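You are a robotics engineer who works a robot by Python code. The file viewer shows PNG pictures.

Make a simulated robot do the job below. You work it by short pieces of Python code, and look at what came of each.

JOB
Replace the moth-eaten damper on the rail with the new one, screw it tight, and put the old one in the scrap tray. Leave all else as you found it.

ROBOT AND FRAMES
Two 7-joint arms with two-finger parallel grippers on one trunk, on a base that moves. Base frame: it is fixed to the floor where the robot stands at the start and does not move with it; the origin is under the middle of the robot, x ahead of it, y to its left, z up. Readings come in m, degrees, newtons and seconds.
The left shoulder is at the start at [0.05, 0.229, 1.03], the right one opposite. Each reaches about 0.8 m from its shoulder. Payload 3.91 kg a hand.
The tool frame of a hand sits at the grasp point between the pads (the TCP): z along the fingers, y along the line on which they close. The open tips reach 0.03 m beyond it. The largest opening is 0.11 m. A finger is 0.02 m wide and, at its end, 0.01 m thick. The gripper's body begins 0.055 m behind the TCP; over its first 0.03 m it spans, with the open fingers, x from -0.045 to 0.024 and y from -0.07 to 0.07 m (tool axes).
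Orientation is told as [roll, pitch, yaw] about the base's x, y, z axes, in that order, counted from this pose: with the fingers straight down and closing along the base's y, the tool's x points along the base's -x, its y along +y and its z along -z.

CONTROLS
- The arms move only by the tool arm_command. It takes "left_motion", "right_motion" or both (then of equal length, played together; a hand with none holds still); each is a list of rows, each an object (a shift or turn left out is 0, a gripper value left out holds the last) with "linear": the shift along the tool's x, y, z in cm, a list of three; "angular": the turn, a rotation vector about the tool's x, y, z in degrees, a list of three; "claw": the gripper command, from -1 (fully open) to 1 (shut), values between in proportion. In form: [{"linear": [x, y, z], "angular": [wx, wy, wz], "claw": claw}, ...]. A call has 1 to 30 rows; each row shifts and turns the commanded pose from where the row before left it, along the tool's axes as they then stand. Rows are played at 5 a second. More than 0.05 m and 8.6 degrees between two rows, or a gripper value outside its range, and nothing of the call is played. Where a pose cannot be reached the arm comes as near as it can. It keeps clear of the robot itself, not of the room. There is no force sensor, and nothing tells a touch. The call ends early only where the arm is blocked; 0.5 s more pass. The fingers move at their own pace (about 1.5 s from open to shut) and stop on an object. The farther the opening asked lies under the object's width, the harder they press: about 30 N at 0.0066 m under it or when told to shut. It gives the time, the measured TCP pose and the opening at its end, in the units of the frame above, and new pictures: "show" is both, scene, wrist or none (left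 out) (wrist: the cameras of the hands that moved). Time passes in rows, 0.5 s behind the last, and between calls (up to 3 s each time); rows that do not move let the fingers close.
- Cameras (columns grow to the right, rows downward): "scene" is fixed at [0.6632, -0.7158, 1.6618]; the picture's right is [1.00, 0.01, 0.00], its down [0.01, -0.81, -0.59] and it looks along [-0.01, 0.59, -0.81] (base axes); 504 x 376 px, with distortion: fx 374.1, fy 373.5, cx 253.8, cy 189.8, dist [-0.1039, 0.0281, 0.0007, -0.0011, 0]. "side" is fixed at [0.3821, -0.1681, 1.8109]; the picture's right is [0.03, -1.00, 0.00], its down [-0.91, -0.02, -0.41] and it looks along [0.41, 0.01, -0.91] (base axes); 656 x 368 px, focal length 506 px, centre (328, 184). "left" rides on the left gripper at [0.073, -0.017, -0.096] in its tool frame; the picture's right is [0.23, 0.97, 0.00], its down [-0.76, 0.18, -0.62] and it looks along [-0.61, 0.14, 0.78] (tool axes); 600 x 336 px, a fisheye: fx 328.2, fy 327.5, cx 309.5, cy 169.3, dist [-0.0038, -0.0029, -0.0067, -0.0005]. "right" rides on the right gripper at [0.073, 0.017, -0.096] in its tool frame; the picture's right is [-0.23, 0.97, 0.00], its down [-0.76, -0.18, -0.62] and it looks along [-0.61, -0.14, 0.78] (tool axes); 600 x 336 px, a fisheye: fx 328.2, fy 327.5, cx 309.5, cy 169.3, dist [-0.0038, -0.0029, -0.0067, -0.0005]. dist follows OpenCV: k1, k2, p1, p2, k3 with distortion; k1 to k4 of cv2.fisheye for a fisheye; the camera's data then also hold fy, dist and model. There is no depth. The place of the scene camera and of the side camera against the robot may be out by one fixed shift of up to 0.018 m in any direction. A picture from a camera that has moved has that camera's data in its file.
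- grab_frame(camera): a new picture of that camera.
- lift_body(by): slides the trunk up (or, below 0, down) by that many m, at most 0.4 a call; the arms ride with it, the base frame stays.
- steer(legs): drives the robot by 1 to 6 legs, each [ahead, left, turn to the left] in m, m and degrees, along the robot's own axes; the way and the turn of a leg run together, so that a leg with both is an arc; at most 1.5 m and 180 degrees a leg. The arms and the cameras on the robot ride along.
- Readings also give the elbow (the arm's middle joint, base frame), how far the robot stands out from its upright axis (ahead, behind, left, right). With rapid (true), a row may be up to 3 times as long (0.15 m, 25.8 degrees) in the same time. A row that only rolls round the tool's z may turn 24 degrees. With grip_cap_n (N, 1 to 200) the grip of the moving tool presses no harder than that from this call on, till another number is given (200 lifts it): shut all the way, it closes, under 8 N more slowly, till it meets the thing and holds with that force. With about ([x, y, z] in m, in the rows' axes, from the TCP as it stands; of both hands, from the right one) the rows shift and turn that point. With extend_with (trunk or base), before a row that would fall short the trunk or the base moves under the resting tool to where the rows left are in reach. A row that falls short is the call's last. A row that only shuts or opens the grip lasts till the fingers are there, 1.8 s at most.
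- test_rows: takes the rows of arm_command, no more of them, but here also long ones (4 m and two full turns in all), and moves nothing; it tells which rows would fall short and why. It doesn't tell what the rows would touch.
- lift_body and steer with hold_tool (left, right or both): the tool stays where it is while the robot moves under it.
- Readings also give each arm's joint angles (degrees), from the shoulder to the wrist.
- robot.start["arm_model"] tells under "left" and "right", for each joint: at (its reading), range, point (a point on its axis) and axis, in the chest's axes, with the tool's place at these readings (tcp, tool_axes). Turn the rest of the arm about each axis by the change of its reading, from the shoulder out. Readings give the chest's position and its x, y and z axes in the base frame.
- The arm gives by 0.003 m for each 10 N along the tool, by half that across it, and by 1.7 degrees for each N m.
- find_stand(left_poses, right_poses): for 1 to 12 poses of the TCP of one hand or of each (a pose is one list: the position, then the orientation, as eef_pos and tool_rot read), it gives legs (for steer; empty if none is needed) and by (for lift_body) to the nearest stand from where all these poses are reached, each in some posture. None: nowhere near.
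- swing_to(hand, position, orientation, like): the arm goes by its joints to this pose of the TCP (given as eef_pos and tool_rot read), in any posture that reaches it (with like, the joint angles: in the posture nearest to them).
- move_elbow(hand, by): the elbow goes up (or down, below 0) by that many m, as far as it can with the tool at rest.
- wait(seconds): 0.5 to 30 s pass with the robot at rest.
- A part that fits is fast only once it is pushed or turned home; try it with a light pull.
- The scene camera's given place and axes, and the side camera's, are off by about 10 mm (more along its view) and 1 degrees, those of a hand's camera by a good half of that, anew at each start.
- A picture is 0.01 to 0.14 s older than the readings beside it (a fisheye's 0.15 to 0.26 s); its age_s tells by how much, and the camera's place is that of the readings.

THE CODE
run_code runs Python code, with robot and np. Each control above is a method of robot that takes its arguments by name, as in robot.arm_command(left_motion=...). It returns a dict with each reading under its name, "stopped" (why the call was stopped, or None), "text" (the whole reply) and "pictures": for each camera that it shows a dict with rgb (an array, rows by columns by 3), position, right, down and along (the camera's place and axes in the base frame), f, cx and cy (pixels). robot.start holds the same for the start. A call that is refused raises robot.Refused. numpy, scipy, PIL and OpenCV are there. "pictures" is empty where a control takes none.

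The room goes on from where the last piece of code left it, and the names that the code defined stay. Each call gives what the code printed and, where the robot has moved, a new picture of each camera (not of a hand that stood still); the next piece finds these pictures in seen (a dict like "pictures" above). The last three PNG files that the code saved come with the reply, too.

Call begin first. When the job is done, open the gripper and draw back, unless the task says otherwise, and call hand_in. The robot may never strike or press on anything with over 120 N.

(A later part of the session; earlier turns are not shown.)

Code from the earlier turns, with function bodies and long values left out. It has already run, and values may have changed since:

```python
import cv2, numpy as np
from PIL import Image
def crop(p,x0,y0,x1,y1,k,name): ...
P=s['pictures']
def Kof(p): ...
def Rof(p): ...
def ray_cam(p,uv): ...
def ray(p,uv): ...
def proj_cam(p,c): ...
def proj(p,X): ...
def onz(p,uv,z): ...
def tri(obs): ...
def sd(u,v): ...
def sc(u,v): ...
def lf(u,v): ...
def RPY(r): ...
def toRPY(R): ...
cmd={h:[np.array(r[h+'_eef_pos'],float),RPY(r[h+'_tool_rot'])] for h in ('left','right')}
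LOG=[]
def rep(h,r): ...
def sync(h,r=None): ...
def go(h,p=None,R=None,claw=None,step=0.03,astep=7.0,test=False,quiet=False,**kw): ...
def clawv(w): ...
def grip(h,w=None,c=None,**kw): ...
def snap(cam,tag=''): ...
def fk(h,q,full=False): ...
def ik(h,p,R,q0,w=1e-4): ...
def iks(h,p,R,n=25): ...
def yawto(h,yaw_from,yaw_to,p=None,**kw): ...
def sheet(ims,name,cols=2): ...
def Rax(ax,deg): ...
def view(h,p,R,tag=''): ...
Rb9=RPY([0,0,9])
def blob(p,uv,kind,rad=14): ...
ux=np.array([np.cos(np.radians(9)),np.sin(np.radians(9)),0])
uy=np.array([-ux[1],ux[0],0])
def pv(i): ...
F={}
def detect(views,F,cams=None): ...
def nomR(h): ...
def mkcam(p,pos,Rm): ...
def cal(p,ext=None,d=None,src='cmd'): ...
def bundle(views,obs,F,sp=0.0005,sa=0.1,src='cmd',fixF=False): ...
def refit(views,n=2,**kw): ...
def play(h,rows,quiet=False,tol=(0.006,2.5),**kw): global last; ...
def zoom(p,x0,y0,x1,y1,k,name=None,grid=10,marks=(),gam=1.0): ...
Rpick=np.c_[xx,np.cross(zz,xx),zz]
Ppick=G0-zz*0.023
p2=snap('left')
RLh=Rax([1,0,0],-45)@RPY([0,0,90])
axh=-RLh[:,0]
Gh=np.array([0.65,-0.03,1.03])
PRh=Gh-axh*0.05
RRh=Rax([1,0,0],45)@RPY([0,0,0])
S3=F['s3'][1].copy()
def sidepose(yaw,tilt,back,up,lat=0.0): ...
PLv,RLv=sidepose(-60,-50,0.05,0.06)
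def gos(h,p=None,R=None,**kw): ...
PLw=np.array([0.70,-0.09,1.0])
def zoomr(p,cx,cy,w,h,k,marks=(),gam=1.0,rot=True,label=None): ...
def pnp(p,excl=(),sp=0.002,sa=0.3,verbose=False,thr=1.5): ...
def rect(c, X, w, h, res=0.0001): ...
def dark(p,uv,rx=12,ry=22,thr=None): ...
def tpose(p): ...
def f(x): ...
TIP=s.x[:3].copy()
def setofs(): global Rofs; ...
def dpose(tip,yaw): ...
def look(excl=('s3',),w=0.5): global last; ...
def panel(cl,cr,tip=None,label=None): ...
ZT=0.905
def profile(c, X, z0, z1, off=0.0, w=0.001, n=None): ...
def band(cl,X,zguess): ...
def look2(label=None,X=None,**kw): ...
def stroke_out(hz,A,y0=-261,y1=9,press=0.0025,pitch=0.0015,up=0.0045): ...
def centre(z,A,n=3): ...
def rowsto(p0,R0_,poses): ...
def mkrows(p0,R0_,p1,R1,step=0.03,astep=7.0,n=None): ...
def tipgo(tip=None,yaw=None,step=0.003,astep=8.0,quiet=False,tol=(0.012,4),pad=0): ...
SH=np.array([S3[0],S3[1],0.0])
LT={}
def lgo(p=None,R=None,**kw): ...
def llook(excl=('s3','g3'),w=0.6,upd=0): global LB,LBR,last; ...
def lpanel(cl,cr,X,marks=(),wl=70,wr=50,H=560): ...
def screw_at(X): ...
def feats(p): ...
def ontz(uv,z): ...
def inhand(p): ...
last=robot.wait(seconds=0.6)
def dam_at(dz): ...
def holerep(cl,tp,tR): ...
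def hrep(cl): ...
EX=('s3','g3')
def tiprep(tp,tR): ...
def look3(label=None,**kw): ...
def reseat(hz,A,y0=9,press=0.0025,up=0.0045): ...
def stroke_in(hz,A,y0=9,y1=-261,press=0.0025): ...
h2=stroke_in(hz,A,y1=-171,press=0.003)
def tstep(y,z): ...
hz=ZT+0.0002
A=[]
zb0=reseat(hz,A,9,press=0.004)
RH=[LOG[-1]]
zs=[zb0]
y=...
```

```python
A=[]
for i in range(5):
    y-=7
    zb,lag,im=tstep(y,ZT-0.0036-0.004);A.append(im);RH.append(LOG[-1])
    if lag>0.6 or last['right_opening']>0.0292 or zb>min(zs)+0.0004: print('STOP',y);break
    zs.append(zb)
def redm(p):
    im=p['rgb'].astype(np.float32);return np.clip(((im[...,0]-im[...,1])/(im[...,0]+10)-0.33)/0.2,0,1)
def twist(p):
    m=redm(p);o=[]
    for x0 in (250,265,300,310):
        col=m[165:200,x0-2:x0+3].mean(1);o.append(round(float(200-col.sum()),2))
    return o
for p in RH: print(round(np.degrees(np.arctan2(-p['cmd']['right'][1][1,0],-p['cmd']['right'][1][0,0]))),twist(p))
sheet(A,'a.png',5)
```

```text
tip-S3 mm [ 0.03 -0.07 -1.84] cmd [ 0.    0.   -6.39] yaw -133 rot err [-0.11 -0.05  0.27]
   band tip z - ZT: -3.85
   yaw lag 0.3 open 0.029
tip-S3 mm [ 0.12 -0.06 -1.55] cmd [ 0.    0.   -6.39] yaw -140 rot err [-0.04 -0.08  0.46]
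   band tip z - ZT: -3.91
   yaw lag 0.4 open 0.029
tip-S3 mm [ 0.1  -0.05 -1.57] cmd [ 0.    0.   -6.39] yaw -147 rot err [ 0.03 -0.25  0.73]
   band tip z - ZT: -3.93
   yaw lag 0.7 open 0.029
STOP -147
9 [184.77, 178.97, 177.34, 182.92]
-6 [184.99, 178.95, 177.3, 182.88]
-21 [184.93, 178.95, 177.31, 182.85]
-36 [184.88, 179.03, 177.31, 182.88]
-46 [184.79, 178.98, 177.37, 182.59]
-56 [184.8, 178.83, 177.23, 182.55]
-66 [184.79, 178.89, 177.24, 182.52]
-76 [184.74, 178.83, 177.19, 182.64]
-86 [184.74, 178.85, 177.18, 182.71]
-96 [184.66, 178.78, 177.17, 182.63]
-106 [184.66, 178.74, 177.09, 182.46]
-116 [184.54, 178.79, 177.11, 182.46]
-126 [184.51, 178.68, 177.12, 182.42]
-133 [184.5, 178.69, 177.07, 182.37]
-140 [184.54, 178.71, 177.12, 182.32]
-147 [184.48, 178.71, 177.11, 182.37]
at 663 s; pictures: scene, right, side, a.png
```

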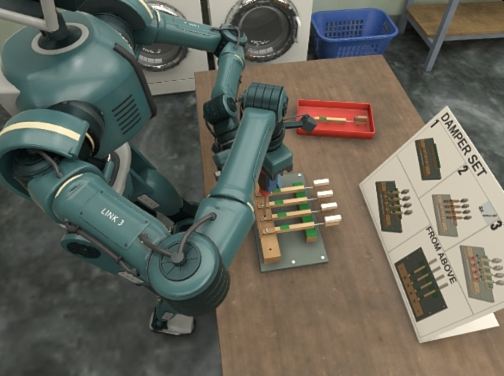

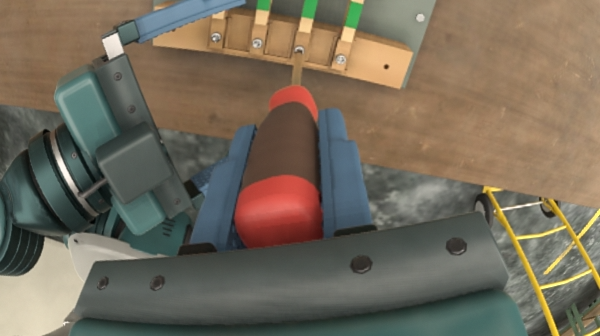

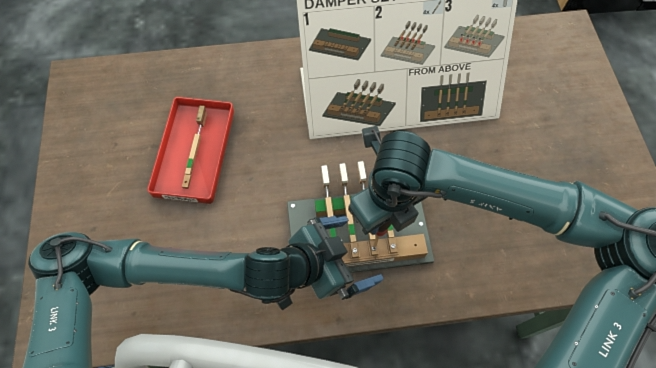

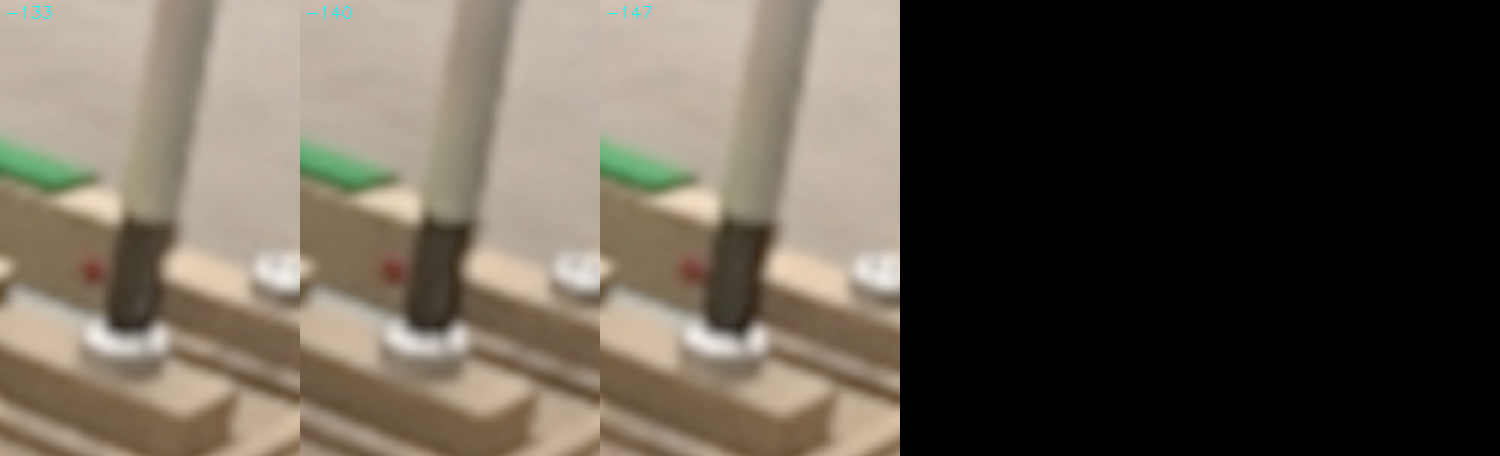

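```python
A=[]
for i in range(4):
    y-=4
    zb,lag,im=tstep(y,ZT-0.0036-0.004);A.append(im);RH.append(LOG[-1]);print(twist(LOG[-1]),last['right_joint angles'])
    if lag>0.95 or last['right_opening']>0.0292 or zb>min(zs)+0.0004: print('STOP',y);break
    zs.append(zb)
sheet(A,'a.png',4)
```

```text
tip-S3 mm [ 0.27 -0.18 -1.46] cmd [ 0.    0.   -6.39] yaw -151 rot err [ 0.05 -0.11  0.49]
   band tip z - ZT: -3.83
   yaw lag 0.6 open 0.029
[184.52, 178.7, 177.1, 182.38] [95.9, 39.8, -87.8, 115.1, -83.9, 93.0, 45.9]
tip-S3 mm [-0.07 -0.16 -1.9 ] cmd [ 0.    0.   -6.39] yaw -155 rot err [0.04 0.02 0.78]
   band tip z - ZT: -3.91
   yaw lag 0.5 open 0.029
[184.51, 178.71, 177.05, 182.4] [95.9, 39.9, -87.8, 115.0, -83.8, 92.9, 49.9]
tip-S3 mm [-0.18 -0.36 -2.42] cmd [ 0.    0.   -6.39] yaw -159 rot err [-0.02  0.04  0.92]
   band tip z - ZT: -3.83
   yaw lag 0.6 open 0.029
[184.45, 178.66, 177.08, 182.3] [95.9, 39.9, -87.9, 114.9, -83.7, 92.9, 53.5]
tip-S3 mm [ 0.04 -0.1  -2.09] cmd [ 0.    0.   -6.39] yaw -163 rot err [ 0.   -0.05  0.63]
   band tip z - ZT: -3.75
   yaw lag 0.7 open 0.029
[184.48, 178.67, 177.07, 182.22] [96.1, 39.8, -88.9, 115.1, -84.1, 92.2, 57.7]
at 668 s; pictures: scene, right, side, a.png
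```

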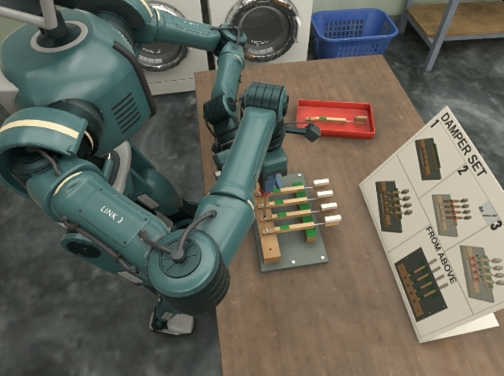

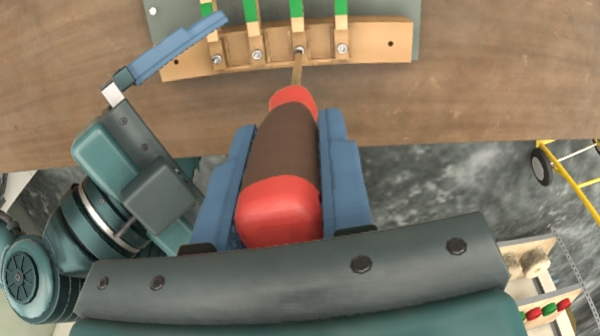

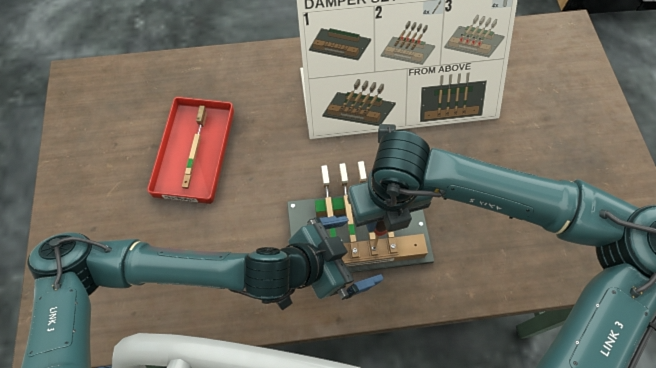

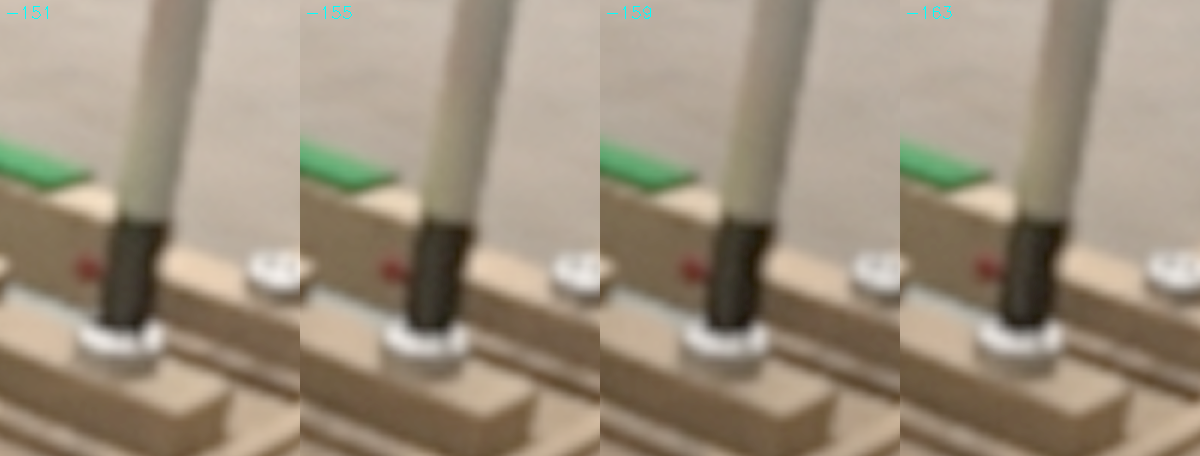

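```python
YEND=y
tipgo(None,y+1.2,astep=1,quiet=True)
tipgo([S3[0],S3[1],ZT+0.005],step=0.002,quiet=True)
tip,zb,im=look3('lifted');Image.fromarray(im).save('b.png')
tipgo([S3[0],S3[1],ZT+0.05],step=0.01)
gos('left',PLw,RLv)
tipgo([S3[0]-0.03,S3[1]-0.24,ZT+0.06],-171,step=0.02)
gos('left',[0.68,-0.11,1.0],Rb9)
LT['R']=Rb9
lgo(SH+ux*0.02+[0,0,0.99],Rb9,claw=clawv(0.06))
A=[]
for tl,dx,dy in ((20,0.02,0.012),(28,0.012,0.015)):
    lgo(SH+ux*dx+uy*dy+[0,0,0.955],Rb9@Rax([0,1,0],tl),step=0.01,astep=5)
    cl,cr,tp,tR=llook(excl=EX)
    A.append(rect(cl,SH+[0,0,0.9048],0.016,0.016,0.00004));A.append(rect(cl,F['s2'][1]+[0,0,0.001],0.016,0.016,0.00004))
sheet(A,'a.png',4)
```

```text
tip-S3 mm [ 0.66 -0.54  7.27] cmd [0.   0.   6.21] yaw -161.8 rot err [-0.09 -0.13 -0.21]
   band tip z - ZT: 5.36
right t 672.4 pos [ 0.6655 -0.2488  1.1208] rot [-0.2, 0.6, -162.0] open 0.029 err [-0.2 -1.2 -0.4] [ 0.2  0.1 -0.2] J [102.3, 39.0, -84.2, 112.4, -76.4, 98.3, 56.8] stop None
left t 674.0 pos [ 0.6984 -0.0881  1.0016] rot [0.1, -49.9, -60.2] open 0.1099 err [-1.6  1.9  1.6] [ 0.1 -0.  -0.1] J [70.7, 47.5, -85.1, 123.9, -124.3, 42.3, -155.8] stop None
right t 677.0 pos [ 0.6372 -0.4872  1.1304] rot [0.1, 0.4, -171.1] open 0.029 err [ 1.5  0.4 -0.8] [-0.1  0.2 -0.1] J [104.3, 78.3, -82.9, 114.8, -78.5, 107.4, 29.3] stop None
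left t 679.8 pos [ 0.6795 -0.108   0.9998] rot [0.6, 0.2, 9.0] open 0.1099 err [-0.5  2.  -0.2] [ 0.6  0.3 -0. ] J [79.1, 17.2, -79.9, 100.9, -98.7, 99.1, -88.8] stop None
left t 681.2 pos [ 0.6867 -0.2432  0.9893] rot [0.1, 0.1, 8.9] open 0.0597 err [-0.7  0.9  0. ] [ 0.4  0.4 -0.4] J [80.5, -7.5, -83.0, 75.1, -101.2, 95.6, -89.4] stop None
left t 682.5 pos [ 0.6825 -0.2325  0.9545] rot [-0.1, 20.0, 9.0] open 0.0597 err [-3.  -0.2  0.2] [ 0.2  0.2 -0.3] J [74.0, -7.3, -79.3, 62.3, -90.2, 97.8, -101.4] stop None
8 ['s1', 's2', 'g2', 's4', 'hR', 'b2', 'b4', 'hL'] [-2.17  1.05  0.03  0.18  0.23 -0.38] 0.11
  err ux,uy,z mm [-1.18  0.09 -0.66] rot [-0.12 -0.02 -0.06] open 0.0597
left t 683.9 pos [ 0.6737 -0.2292  0.954 ] rot [-0.1, 28.0, 9.1] open 0.0597 err [-3.5  1.4 -0.2] [ 0.2  0.2 -0.2] J [72.4, -8.2, -77.4, 57.8, -85.5, 100.6, -104.1] stop None
5 ['s2', 'g2', 'hR', 'b4', 'hL'] [-1.89  0.97 -0.59  0.06  0.13 -0.35] 0.15
  err ux,uy,z mm [-0.93 -0.07 -1.34] rot [-0.23 -0.12 -0.02] open 0.0597
at 685 s; pictures: scene, right, left, side, b.png, a.png
```

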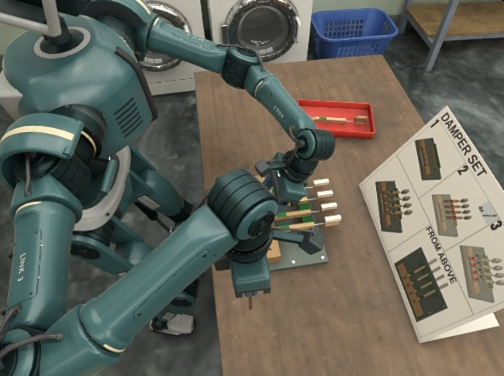

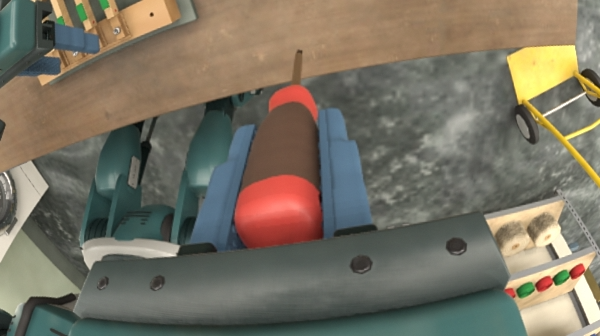

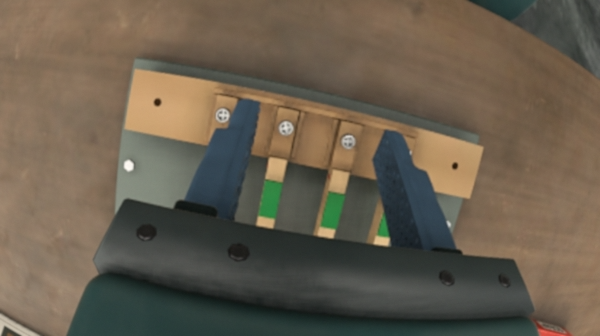

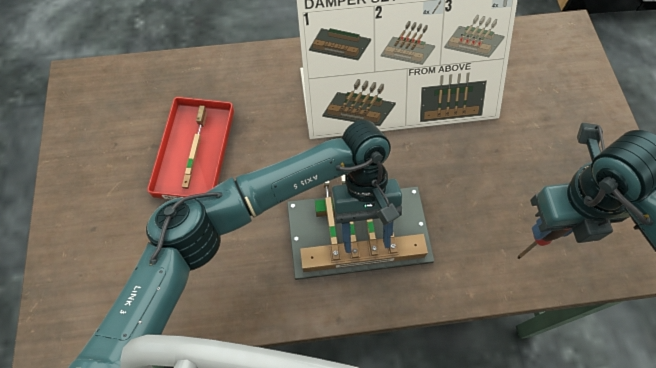

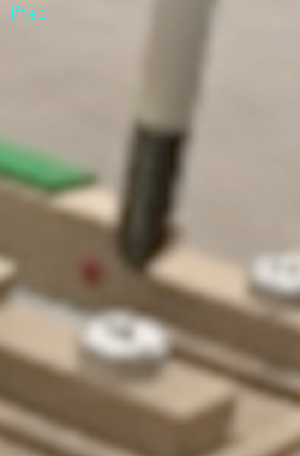

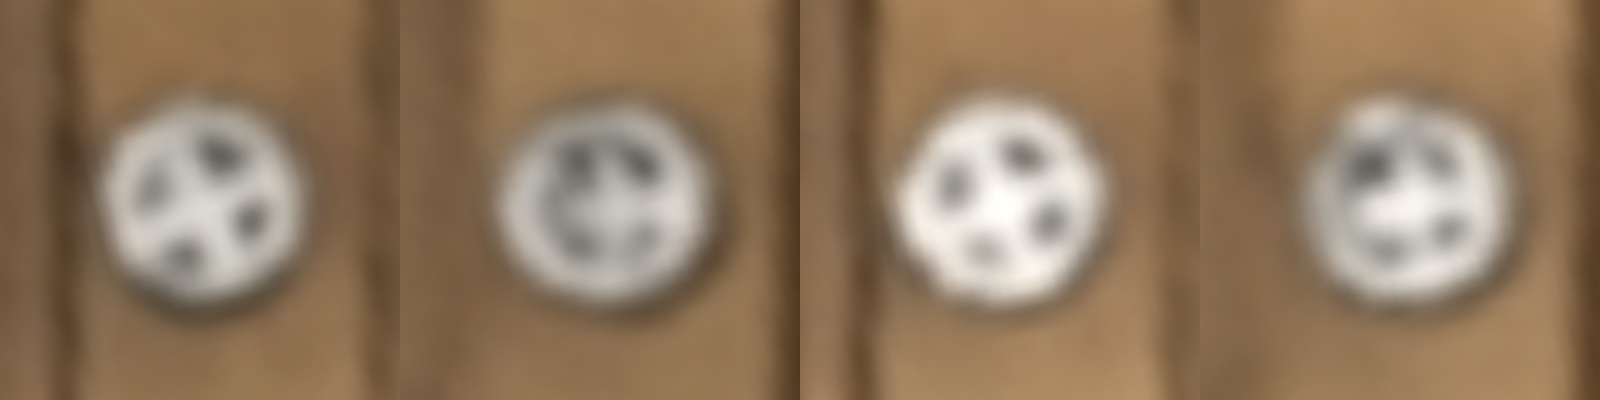

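```python
lgo(SH+ux*0.03+[0,0,0.99],Rb9,step=0.015,claw=-1)
A=[]
for dx,dy,z in ((0.03,0.015,0.99),(0.10,0.015,1.03)):
    lgo(SH+ux*dx+uy*dy+[0,0,z],Rb9,step=0.02)
    cl,cr,tp,tR=llook(excl=EX);A.append(cl)
    for k in ('g1','g2','g3','g4','s1','s2','s3','s4'):
        b=blob(cl,proj(cl,F[k][1]),F[k][0],28 if k[0]=='g' else 16)
        if b: e=onz(cl,b[0],F[k][1][2])-F[k][1];print('  ',k,round(e@ux*1000,2),round(e@uy*1000,2))
Image.fromarray(rect(A[1],SH+ux*0.09+uy*0.018+[0,0,0.905],0.17,0.2,0.0002)).save('a.png')
```

```text
left t 685.8 pos [ 0.6954 -0.2405  0.9893] rot [-0.3, -0.3, 9.1] open 0.1101 err [-1.9  2.1  0.1] [ 0.  -0.1 -0.2] J [79.7, -7.0, -82.4, 74.0, -102.6, 95.2, -91.1] stop None
left t 686.5 pos [ 0.6929 -0.2267  0.9898] rot [-0.4, -0.1, 9.0] open 0.1101 err [-2.   1.1  0.5] [-0.1  0.1 -0.3] J [79.9, -4.1, -81.8, 78.1, -101.9, 96.1, -90.1] stop None
11 ['s1', 'g1', 's2', 'g2', 's4', 'g4', 'hR', 'b1', 'b2', 'b4', 'hL'] [-1.64  1.72  0.15 -0.03  0.22 -0.41] 0.35
  err ux,uy,z mm [-0.6   0.63 -0.59] rot [-0.32 -0.04 -0.09] open 0.1101
   g1 -0.08 0.26
   g2 -0.08 0.17
   g3 0.05 -0.53
   g4 -0.09 -0.11
   s1 0.02 -0.07
   s2 -0.03 0.02
   s3 0.08 0.09
   s4 0.08 -0.05
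left t 688.6 pos [ 0.7607 -0.2168  1.03  ] rot [0.0, 0.0, 9.0] open 0.1101 err [-3.4  0.   0.7] [ 0.3  0.3 -0.3] J [85.9, -7.3, -79.4, 60.5, -99.2, 97.7, -104.2] stop None
3 ['b1', 'b2', 'b3'] [-2.43  2.71  0.    0.22  0.04 -0.53] 0.13
  err ux,uy,z mm [-1.16  1.75 -0.69] rot [-0.08 -0.21 -0.21] open 0.1101
at 689 s; pictures: scene, left, side, a.png
```

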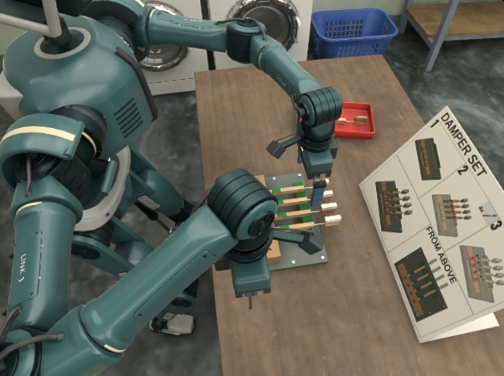

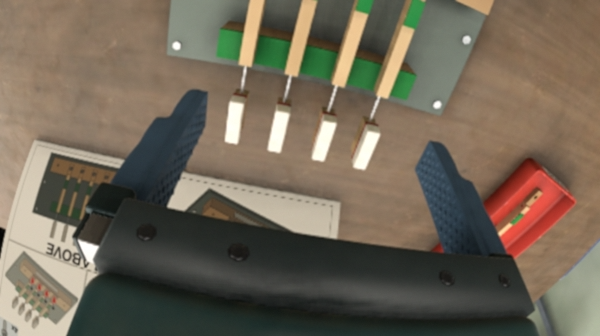

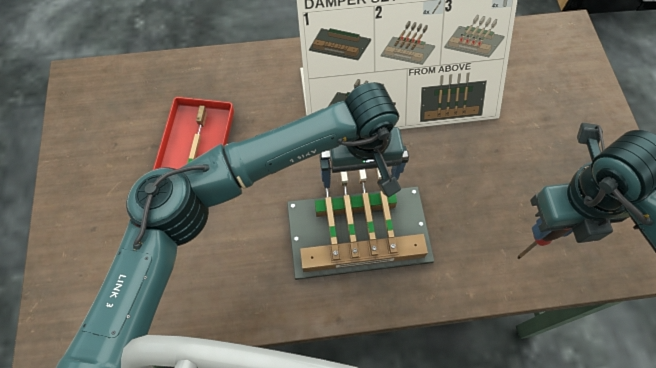

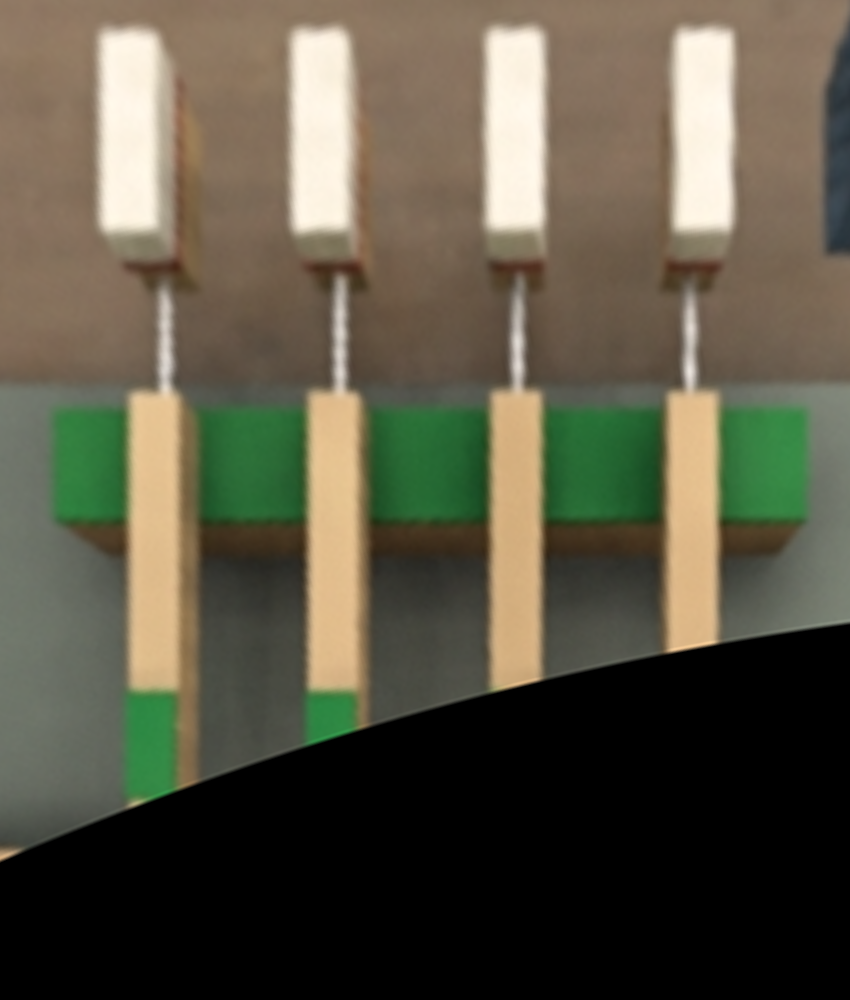

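```python
gos('left',[0.68,-0.05,1.06],[0,0,9])
gos('left',[0.66,0.08,1.08],[0,0,90],claw=clawv(0.06))
PLh2=Gh-RLh[:,2]*0.024
gos('left',PLh2-RLh[:,2]*0.08,RLh,astep=6)
tipgo([0.65,-0.30,1.0],0,step=0.02)
Rr=RRh@Rofs.T
gos('right',PRh-axh*0.12,Rr,step=0.02,astep=6)
gos('right',PRh,Rr,step=0.015);last=robot.wait(seconds=0.6)
pl=snap('left');c=cal(pl);tp,tR=cmd['right'];axd=tR@TIP/np.linalg.norm(TIP)
zoom(pl,220,0,420,240,4,'a.png',marks=[proj(c,tp+axd*(s-0.04)) for s in (0.08,0.09,0.104,0.15,0.205)])
```

```text
left t 691.6 pos [ 0.6788 -0.0493  1.0611] rot [0.0, -0.1, 9.1] open 0.1101 err [-1.2  0.7  1.1] [ 0.  -0.1  0.1] J [89.4, 28.1, -80.1, 107.2, -87.7, 99.5, -91.6] stop None
left t 694.3 pos [0.6597 0.0803 1.0821] rot [-0.1, -0.1, 89.8] open 0.0594 err [-0.3  0.3  2.1] [ 0.1 -0.1 -0.2] J [92.8, 52.6, -78.5, 118.5, -81.9, 101.2, -23.3] stop None
left t 696.3 pos [0.6486 0.0441 1.106 ] rot [0.1, 44.8, 90.2] open 0.0594 err [-1.4  0.6  2.5] [0.2 0.1 0.1] J [79.0, 69.4, -68.3, 120.4, -58.7, 67.1, -42.2] stop None
right t 701.3 pos [ 0.6487 -0.3014  1.1649] rot [0.3, 0.7, 0.0] open 0.029 err [-0.3  0.1 -1.2] [ 0.3  0.1 -0. ] J [109.1, 47.5, -82.2, 113.1, -68.2, 104.7, -110.7] stop None
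right t 703.4 pos [ 0.6495 -0.1495  1.1496] rot [45.2, 0.4, 0.5] open 0.029 err [-0.5  0.8 -0.6] [ 0.2 -0.   0.1] J [91.2, 45.7, -74.2, 118.0, -67.2, 61.1, -108.7] stop None
right t 705.7 pos [ 0.6502 -0.0648  1.0653] rot [45.2, 0.3, 0.5] open 0.029 err [ 0.2  0.6 -0.1] [ 0.2 -0.1  0.1] J [86.4, 31.3, -85.0, 114.4, -83.9, 49.6, -100.0] stop None
at 706 s; pictures: scene, right, left, side, a.png
```

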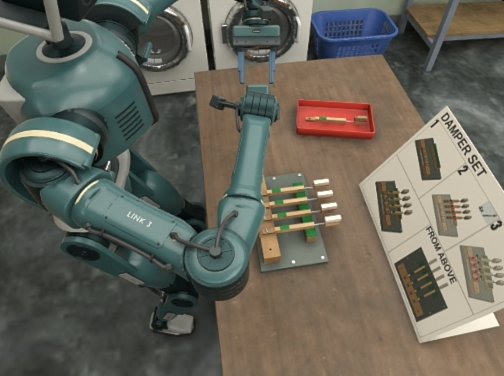

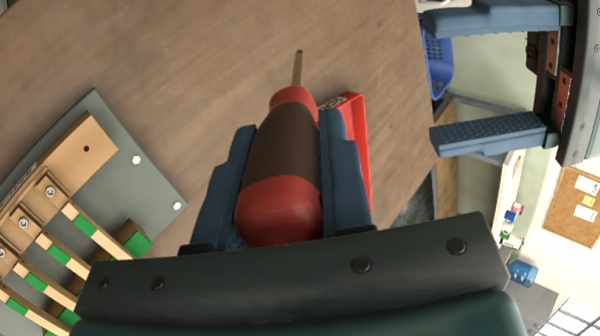

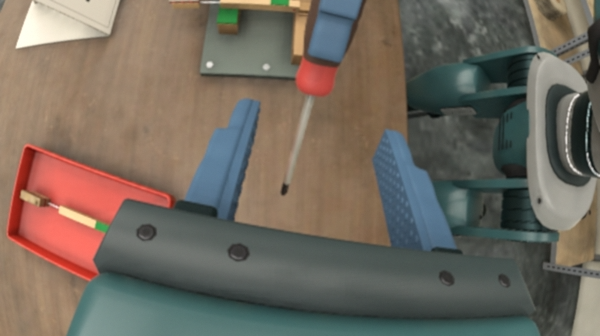

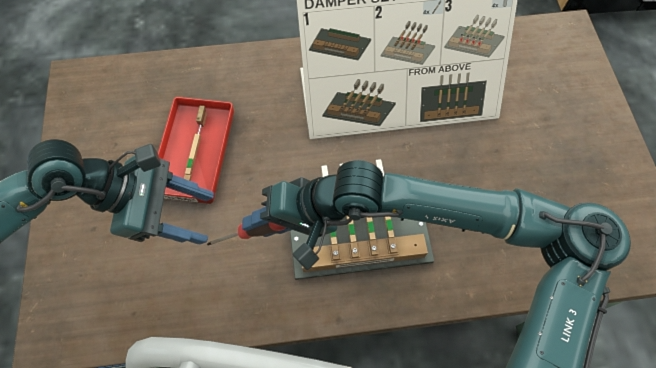

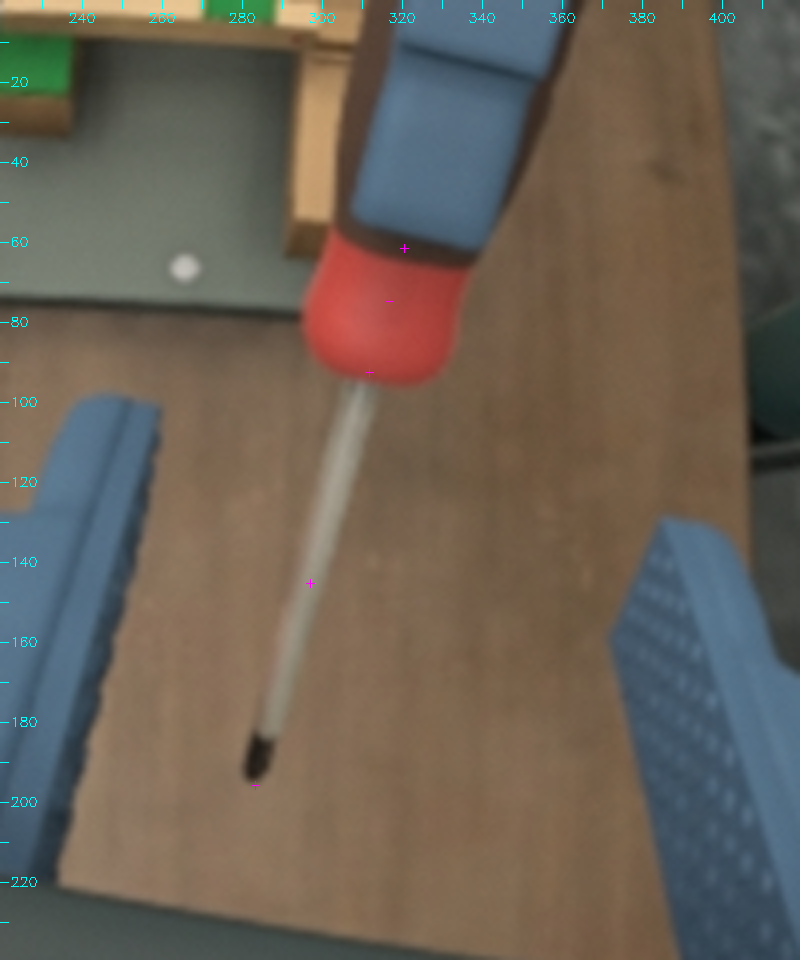

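```python
gos('left',PLh2-RLh[:,2]*0.02,step=0.015)
gos('left',PLh2+RLh[:,2]*0.0015,step=0.007)
grip('left',c=1);last=robot.wait(seconds=0.8)
pl=snap('left');sheet([p2,pl],'a.png');print(last['left_opening'],last['right_opening'])
```

```text
left t 707.6 pos [0.6481 0.0025 1.0616] rot [0.1, 44.7, 90.2] open 0.0594 err [-1.9  1.4  0.5] [0.3 0.1 0.1] J [77.4, 63.7, -74.7, 122.6, -66.9, 58.9, -37.6] stop None
left t 708.9 pos [ 0.6491 -0.0141  1.047 ] rot [0.1, 44.7, 90.3] open 0.0594 err [-0.9 -0.   1.1] [0.3 0.1 0.2] J [76.1, 61.1, -76.2, 122.7, -70.5, 56.6, -35.6] stop None
left t 709.8 pos [ 0.6491 -0.0142  1.0468] rot [0.1, 44.7, 90.1] open 0.0265 err [-0.9 -0.1  0.9] [0.3 0.1 0. ] J [76.0, 61.1, -76.2, 122.6, -70.5, 56.6, -35.8] stop None
0.0265 0.029
at 711 s; pictures: scene, left, side, a.png
```

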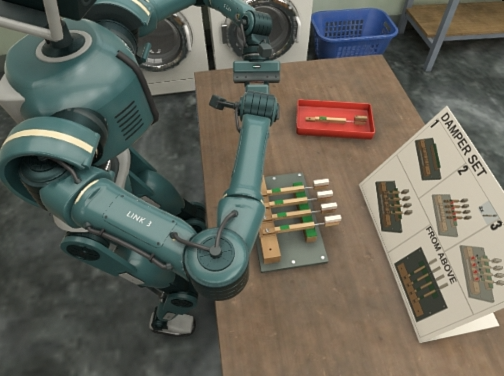

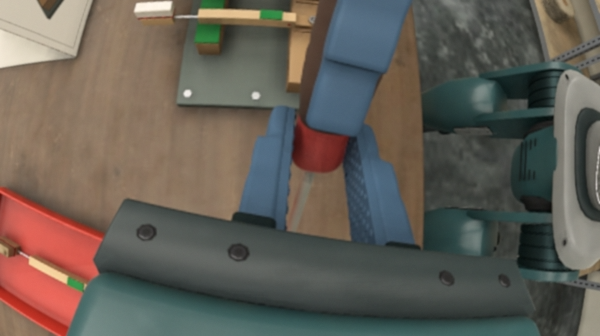

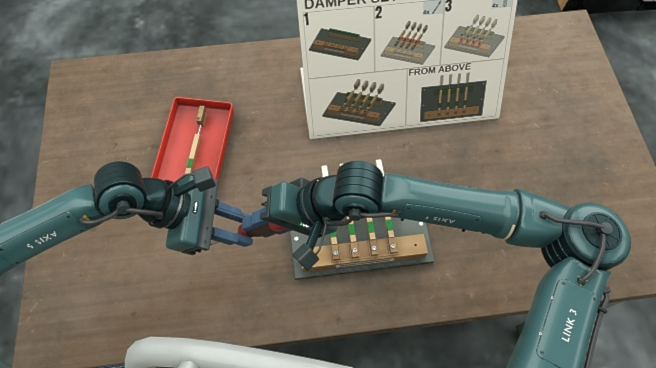

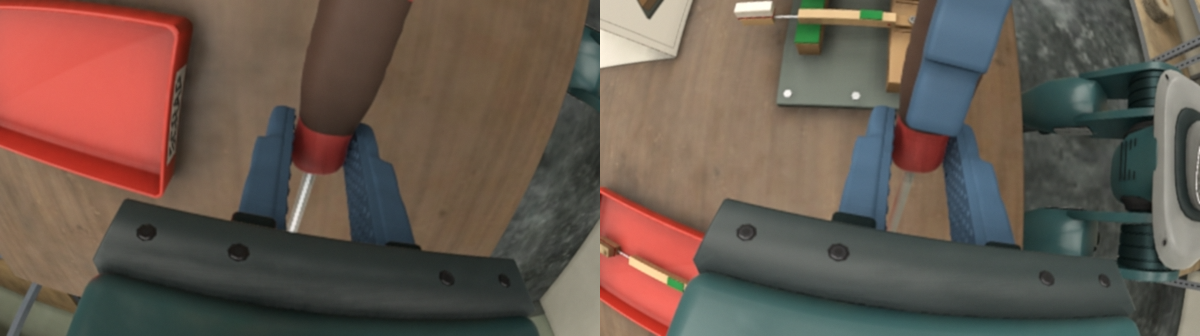

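```python
grip('right',w=0.06)
gos('right',PRh-axh*0.11,step=0.015)
gos('right',[0.60,-0.40,1.16],[0,0,0],claw=-1)
gos('left',[0.66,0.05,1.03],Rpick,step=0.02,astep=5)
gos('left',Ppick+[0,0,0.05],step=0.02)
gos('left',Ppick+[0,0,0.008],step=0.008);last=robot.wait(seconds=0.5);pa=snap('left')
for dz in (0.003,0.0008,-0.001):
    go('left',Ppick+[0,0,dz],step=0.002)
last=robot.wait(seconds=0.5);pb=snap('left');sheet([pa,pb],'a.png');print(Ppick)
```

```text
right t 711.4 pos [ 0.6506 -0.064   1.0654] rot [45.2, 0.4, 0.5] open 0.0598 err [ 0.6  1.4 -0. ] [ 0.2 -0.   0.1] J [86.3, 31.3, -85.0, 114.2, -83.9, 49.5, -100.2] stop None
right t 713.4 pos [ 0.6517 -0.1418  1.1433] rot [45.2, 0.4, 0.5] open 0.0598 err [1.7 1.4 0.1] [ 0.2 -0.   0.1] J [91.0, 44.3, -74.8, 117.6, -68.3, 60.5, -108.0] stop None
right t 715.8 pos [ 0.6001 -0.3995  1.1601] rot [0.1, -0.1, 0.0] open 0.1095 err [0.1 0.5 0.1] [ 0.1 -0.1 -0. ] J [107.5, 68.9, -76.6, 123.7, -67.2, 110.3, -120.4] stop None
left t 718.0 pos [0.6579 0.0513 1.0326] rot [0.3, 3.3, 89.0] open 0.0265 err [-2.1  1.3  2.6] [ 0.4  0.3 -0.1] J [90.3, 50.2, -85.1, 119.3, -85.8, 91.5, -21.7] stop None
left t 719.8 pos [0.6818 0.1087 0.9331] rot [0.4, 3.3, 89.0] open 0.0265 err [-0.6  0.6  0.4] [ 0.4  0.4 -0.1] J [81.3, 57.2, -92.5, 113.4, -96.1, 80.4, -34.5] stop None
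left t 721.5 pos [0.681  0.1096 0.8927] rot [0.4, 3.3, 89.0] open 0.0265 err [-1.4  1.5  2. ] [ 0.4  0.4 -0.1] J [75.1, 55.6, -94.5, 110.4, -101.7, 74.9, -34.9] stop None
left t 722.8 pos [0.6824 0.1096 0.8873] rot [0.4, 3.3, 89.0] open 0.0265 err [-0.   1.5  1.6] [ 0.4  0.4 -0.1] J [74.7, 55.5, -94.7, 110.0, -102.1, 74.4, -35.0] stop None
left t 723.4 pos [0.6824 0.1101 0.8855] rot [0.4, 3.3, 89.0] open 0.0265 err [-0.  2.  2.] [ 0.4  0.4 -0.1] J [74.5, 55.4, -94.7, 109.8, -102.3, 74.2, -35.0] stop None
left t 723.8 pos [0.6823 0.1101 0.8855] rot [0.2, 3.4, 88.8] open 0.0265 err [-0.1  2.   3.8] [ 0.3  0.2 -0.3] J [74.4, 55.5, -94.7, 110.0, -102.6, 74.1, -34.9] stop None
[0.6824 0.1081 0.8826]
at 724 s; pictures: scene, right, left, side, a.png
```

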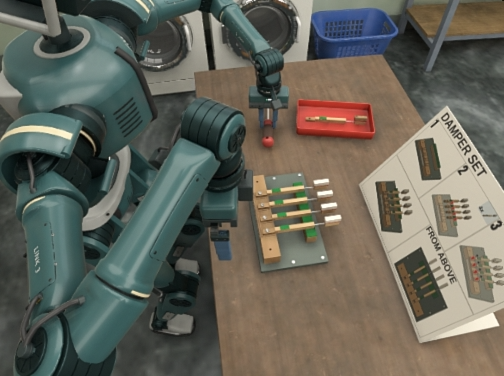

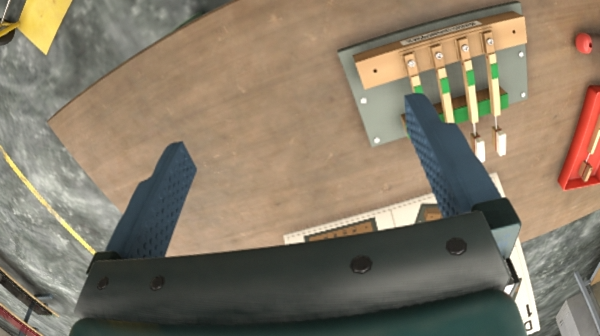

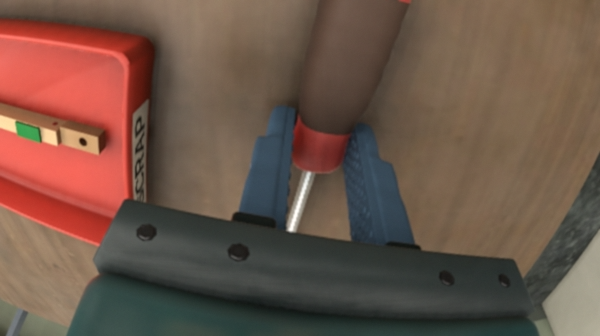

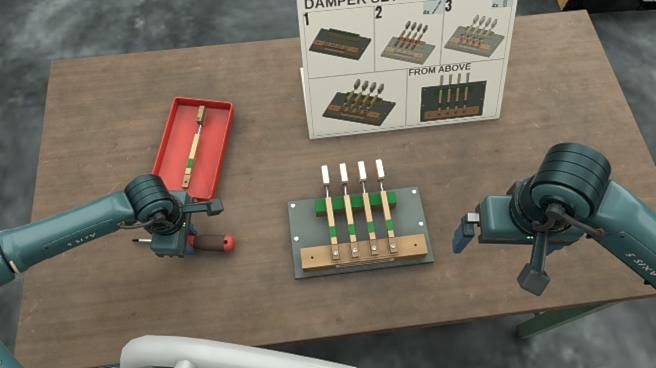

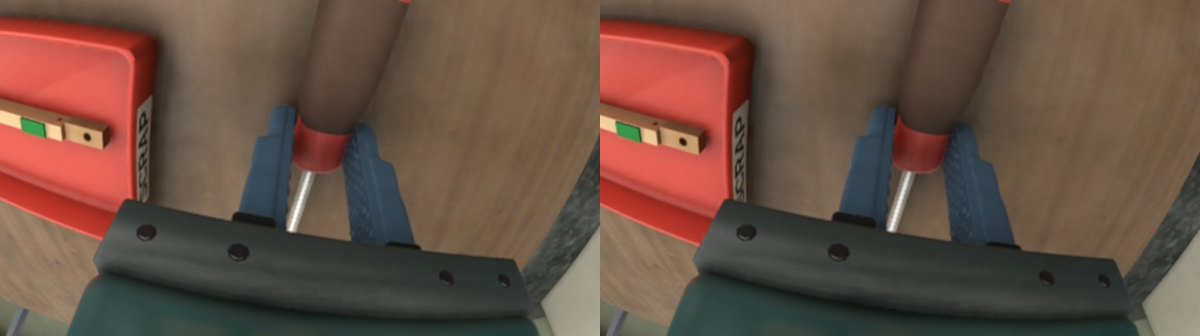

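```python
go('left',Ppick+[0,0,0.0006],step=0.002)
grip('left',w=0.055)
gos('left',Ppick+[0,0,0.05],step=0.01)
gos('left',[0.66,0.14,1.10],Rpick,claw=-1)
gos('left',[0.58,0.30,1.17],[0,0,20])
gos('right',[0.58,-0.52,1.17],[0,0,0])
last=robot.wait(seconds=2)
sd1=snap('side');sc1=snap('scene')
sheet([zoom(P['side'],30,70,470,300,2,grid=0),zoom(sd1,30,70,470,300,2,grid=0)],'a.png',1)
sheet([zoom(P['scene'],220,50,400,280,4,grid=0),zoom(sc1,220,50,400,280,4,grid=0)],'b.png',2)
zoom(sd1,270,140,450,290,6,'c.png',grid=0);
```

```text
left t 724.7 pos [0.6823 0.1101 0.8855] rot [0.2, 3.4, 88.9] open 0.0265 err [-0.1  2.   2.2] [ 0.3  0.2 -0.2] J [74.5, 55.4, -94.7, 109.9, -102.4, 74.2, -35.0] stop None
left t 725.5 pos [0.6822 0.1102 0.8842] rot [0.3, 3.4, 88.8] open 0.0554 err [-0.2  2.1  0.9] [ 0.3  0.3 -0.3] J [74.4, 55.4, -94.8, 109.8, -102.5, 74.1, -35.0] stop None
left t 726.9 pos [0.682  0.1093 0.9342] rot [0.3, 3.4, 88.8] open 0.0554 err [-0.4  1.2  1.5] [ 0.3  0.3 -0.3] J [78.9, 57.1, -91.4, 113.2, -97.7, 80.1, -34.5] stop None
left t 728.6 pos [0.6581 0.1392 1.1018] rot [0.1, 3.4, 88.9] open 0.11 err [-1.9 -0.8  1.8] [ 0.3  0.1 -0.2] J [96.0, 63.9, -79.7, 117.3, -78.2, 100.0, -35.7] stop None
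left hand would fall short: row 9 (row 9: joint 1, 6 at its end (1 is at the shoulder); short by 0.006 m and 2.0 degrees; another posture of the arm reaches the last pose; with extend_with the robot looks for a place from which the rows are in reach)
Traceback (most recent call last):
  File "code86", line 6, in <module>
    gos('left',[0.58,0.30,1.17],[0,0,20])
    ~~~^^^^^^^^^^^^^^^^^^^^^^^^^^^^^^^^^^
  File "code30", line 8, in gos
    if 'every row' not in t: print(t); raise RuntimeError('not in reach')
                                       ^^^^^^^^^^^^^^^^^^^^^^^^^^^^^^^^^^
RuntimeError: not in reach
at 729 s; pictures: scene, left, side
```

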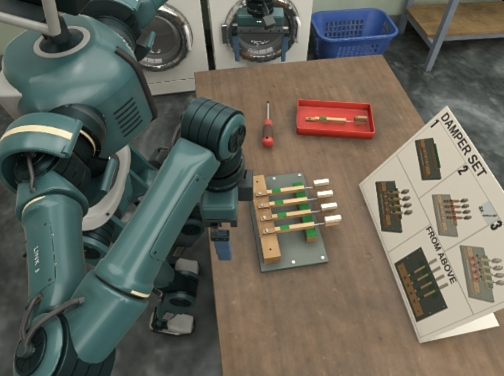

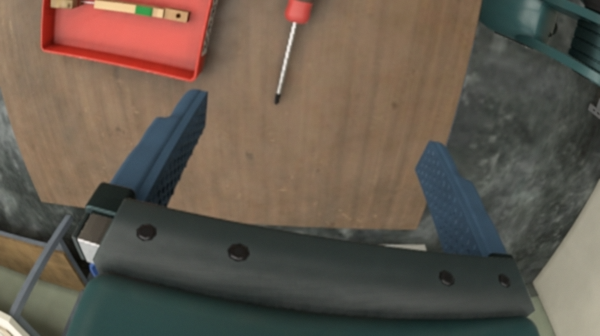

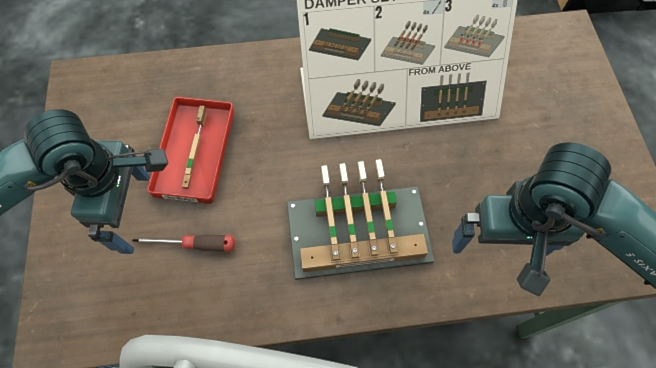

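```python
gos('left',[0.63,0.16,1.14],[0,0,30])
last=robot.steer(legs=[[-0.22,0,0]]);print(last['text'])
last=robot.wait(seconds=2)
sd1=snap('side');sc1=snap('scene')
sheet([zoom(P['side'],30,0,530,300,2,grid=0),zoom(sd1,30,0,530,300,2,grid=0)],'a.png',1)
sheet([zoom(P['scene'],220,50,400,280,4,grid=0),zoom(sc1,220,50,400,280,4,grid=0)],'b.png',2)
zoom(sd1,270,140,450,290,6,'c.png',grid=0);
```

```text
left t 730.8 pos [0.6306 0.1612 1.142 ] rot [0.1, 0.0, 29.7] open 0.11 err [0.6 1.2 2. ] [ 0.1  0.  -0.3] J [101.6, 66.5, -76.1, 119.9, -73.2, 108.8, -93.6] stop None
clock: 732.8
left_eef_pos: [0.4099, 0.1599, 1.142]
left_tool_rot: [0.2, 0.0, 29.8]
left_opening: 0.11
left_joint angles: [101.6, 66.6, -76.2, 120.0, -73.1, 108.8, -93.3]
left_elbow: [0.2393, 0.3853, 1.2321]
right_eef_pos: [0.3791, -0.3997, 1.1611]
right_tool_rot: [0.2, -0.1, -0.1]
right_opening: 0.1095
right_joint angles: [107.6, 69.1, -77.4, 124.0, -67.5, 109.7, -120.5]
right_elbow: [0.2232, -0.6315, 1.24]
trunk travel left (down, up): [-0.418, 0.085]
robot x, y, heading: [0.0523, -0.1211, -0.2]
stands out: [0.406, 0.295, 0.571, 0.576]
chest position: [0.0513, -0.1188, 1.1973]
chest axes: [[1.0, -0.0033, 0.0005], [0.0033, 1.0, 0.0], [-0.0005, 0.0, 1.0]]
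at 735 s; pictures: scene, right, left, side, a.png, b.png, c.png
```

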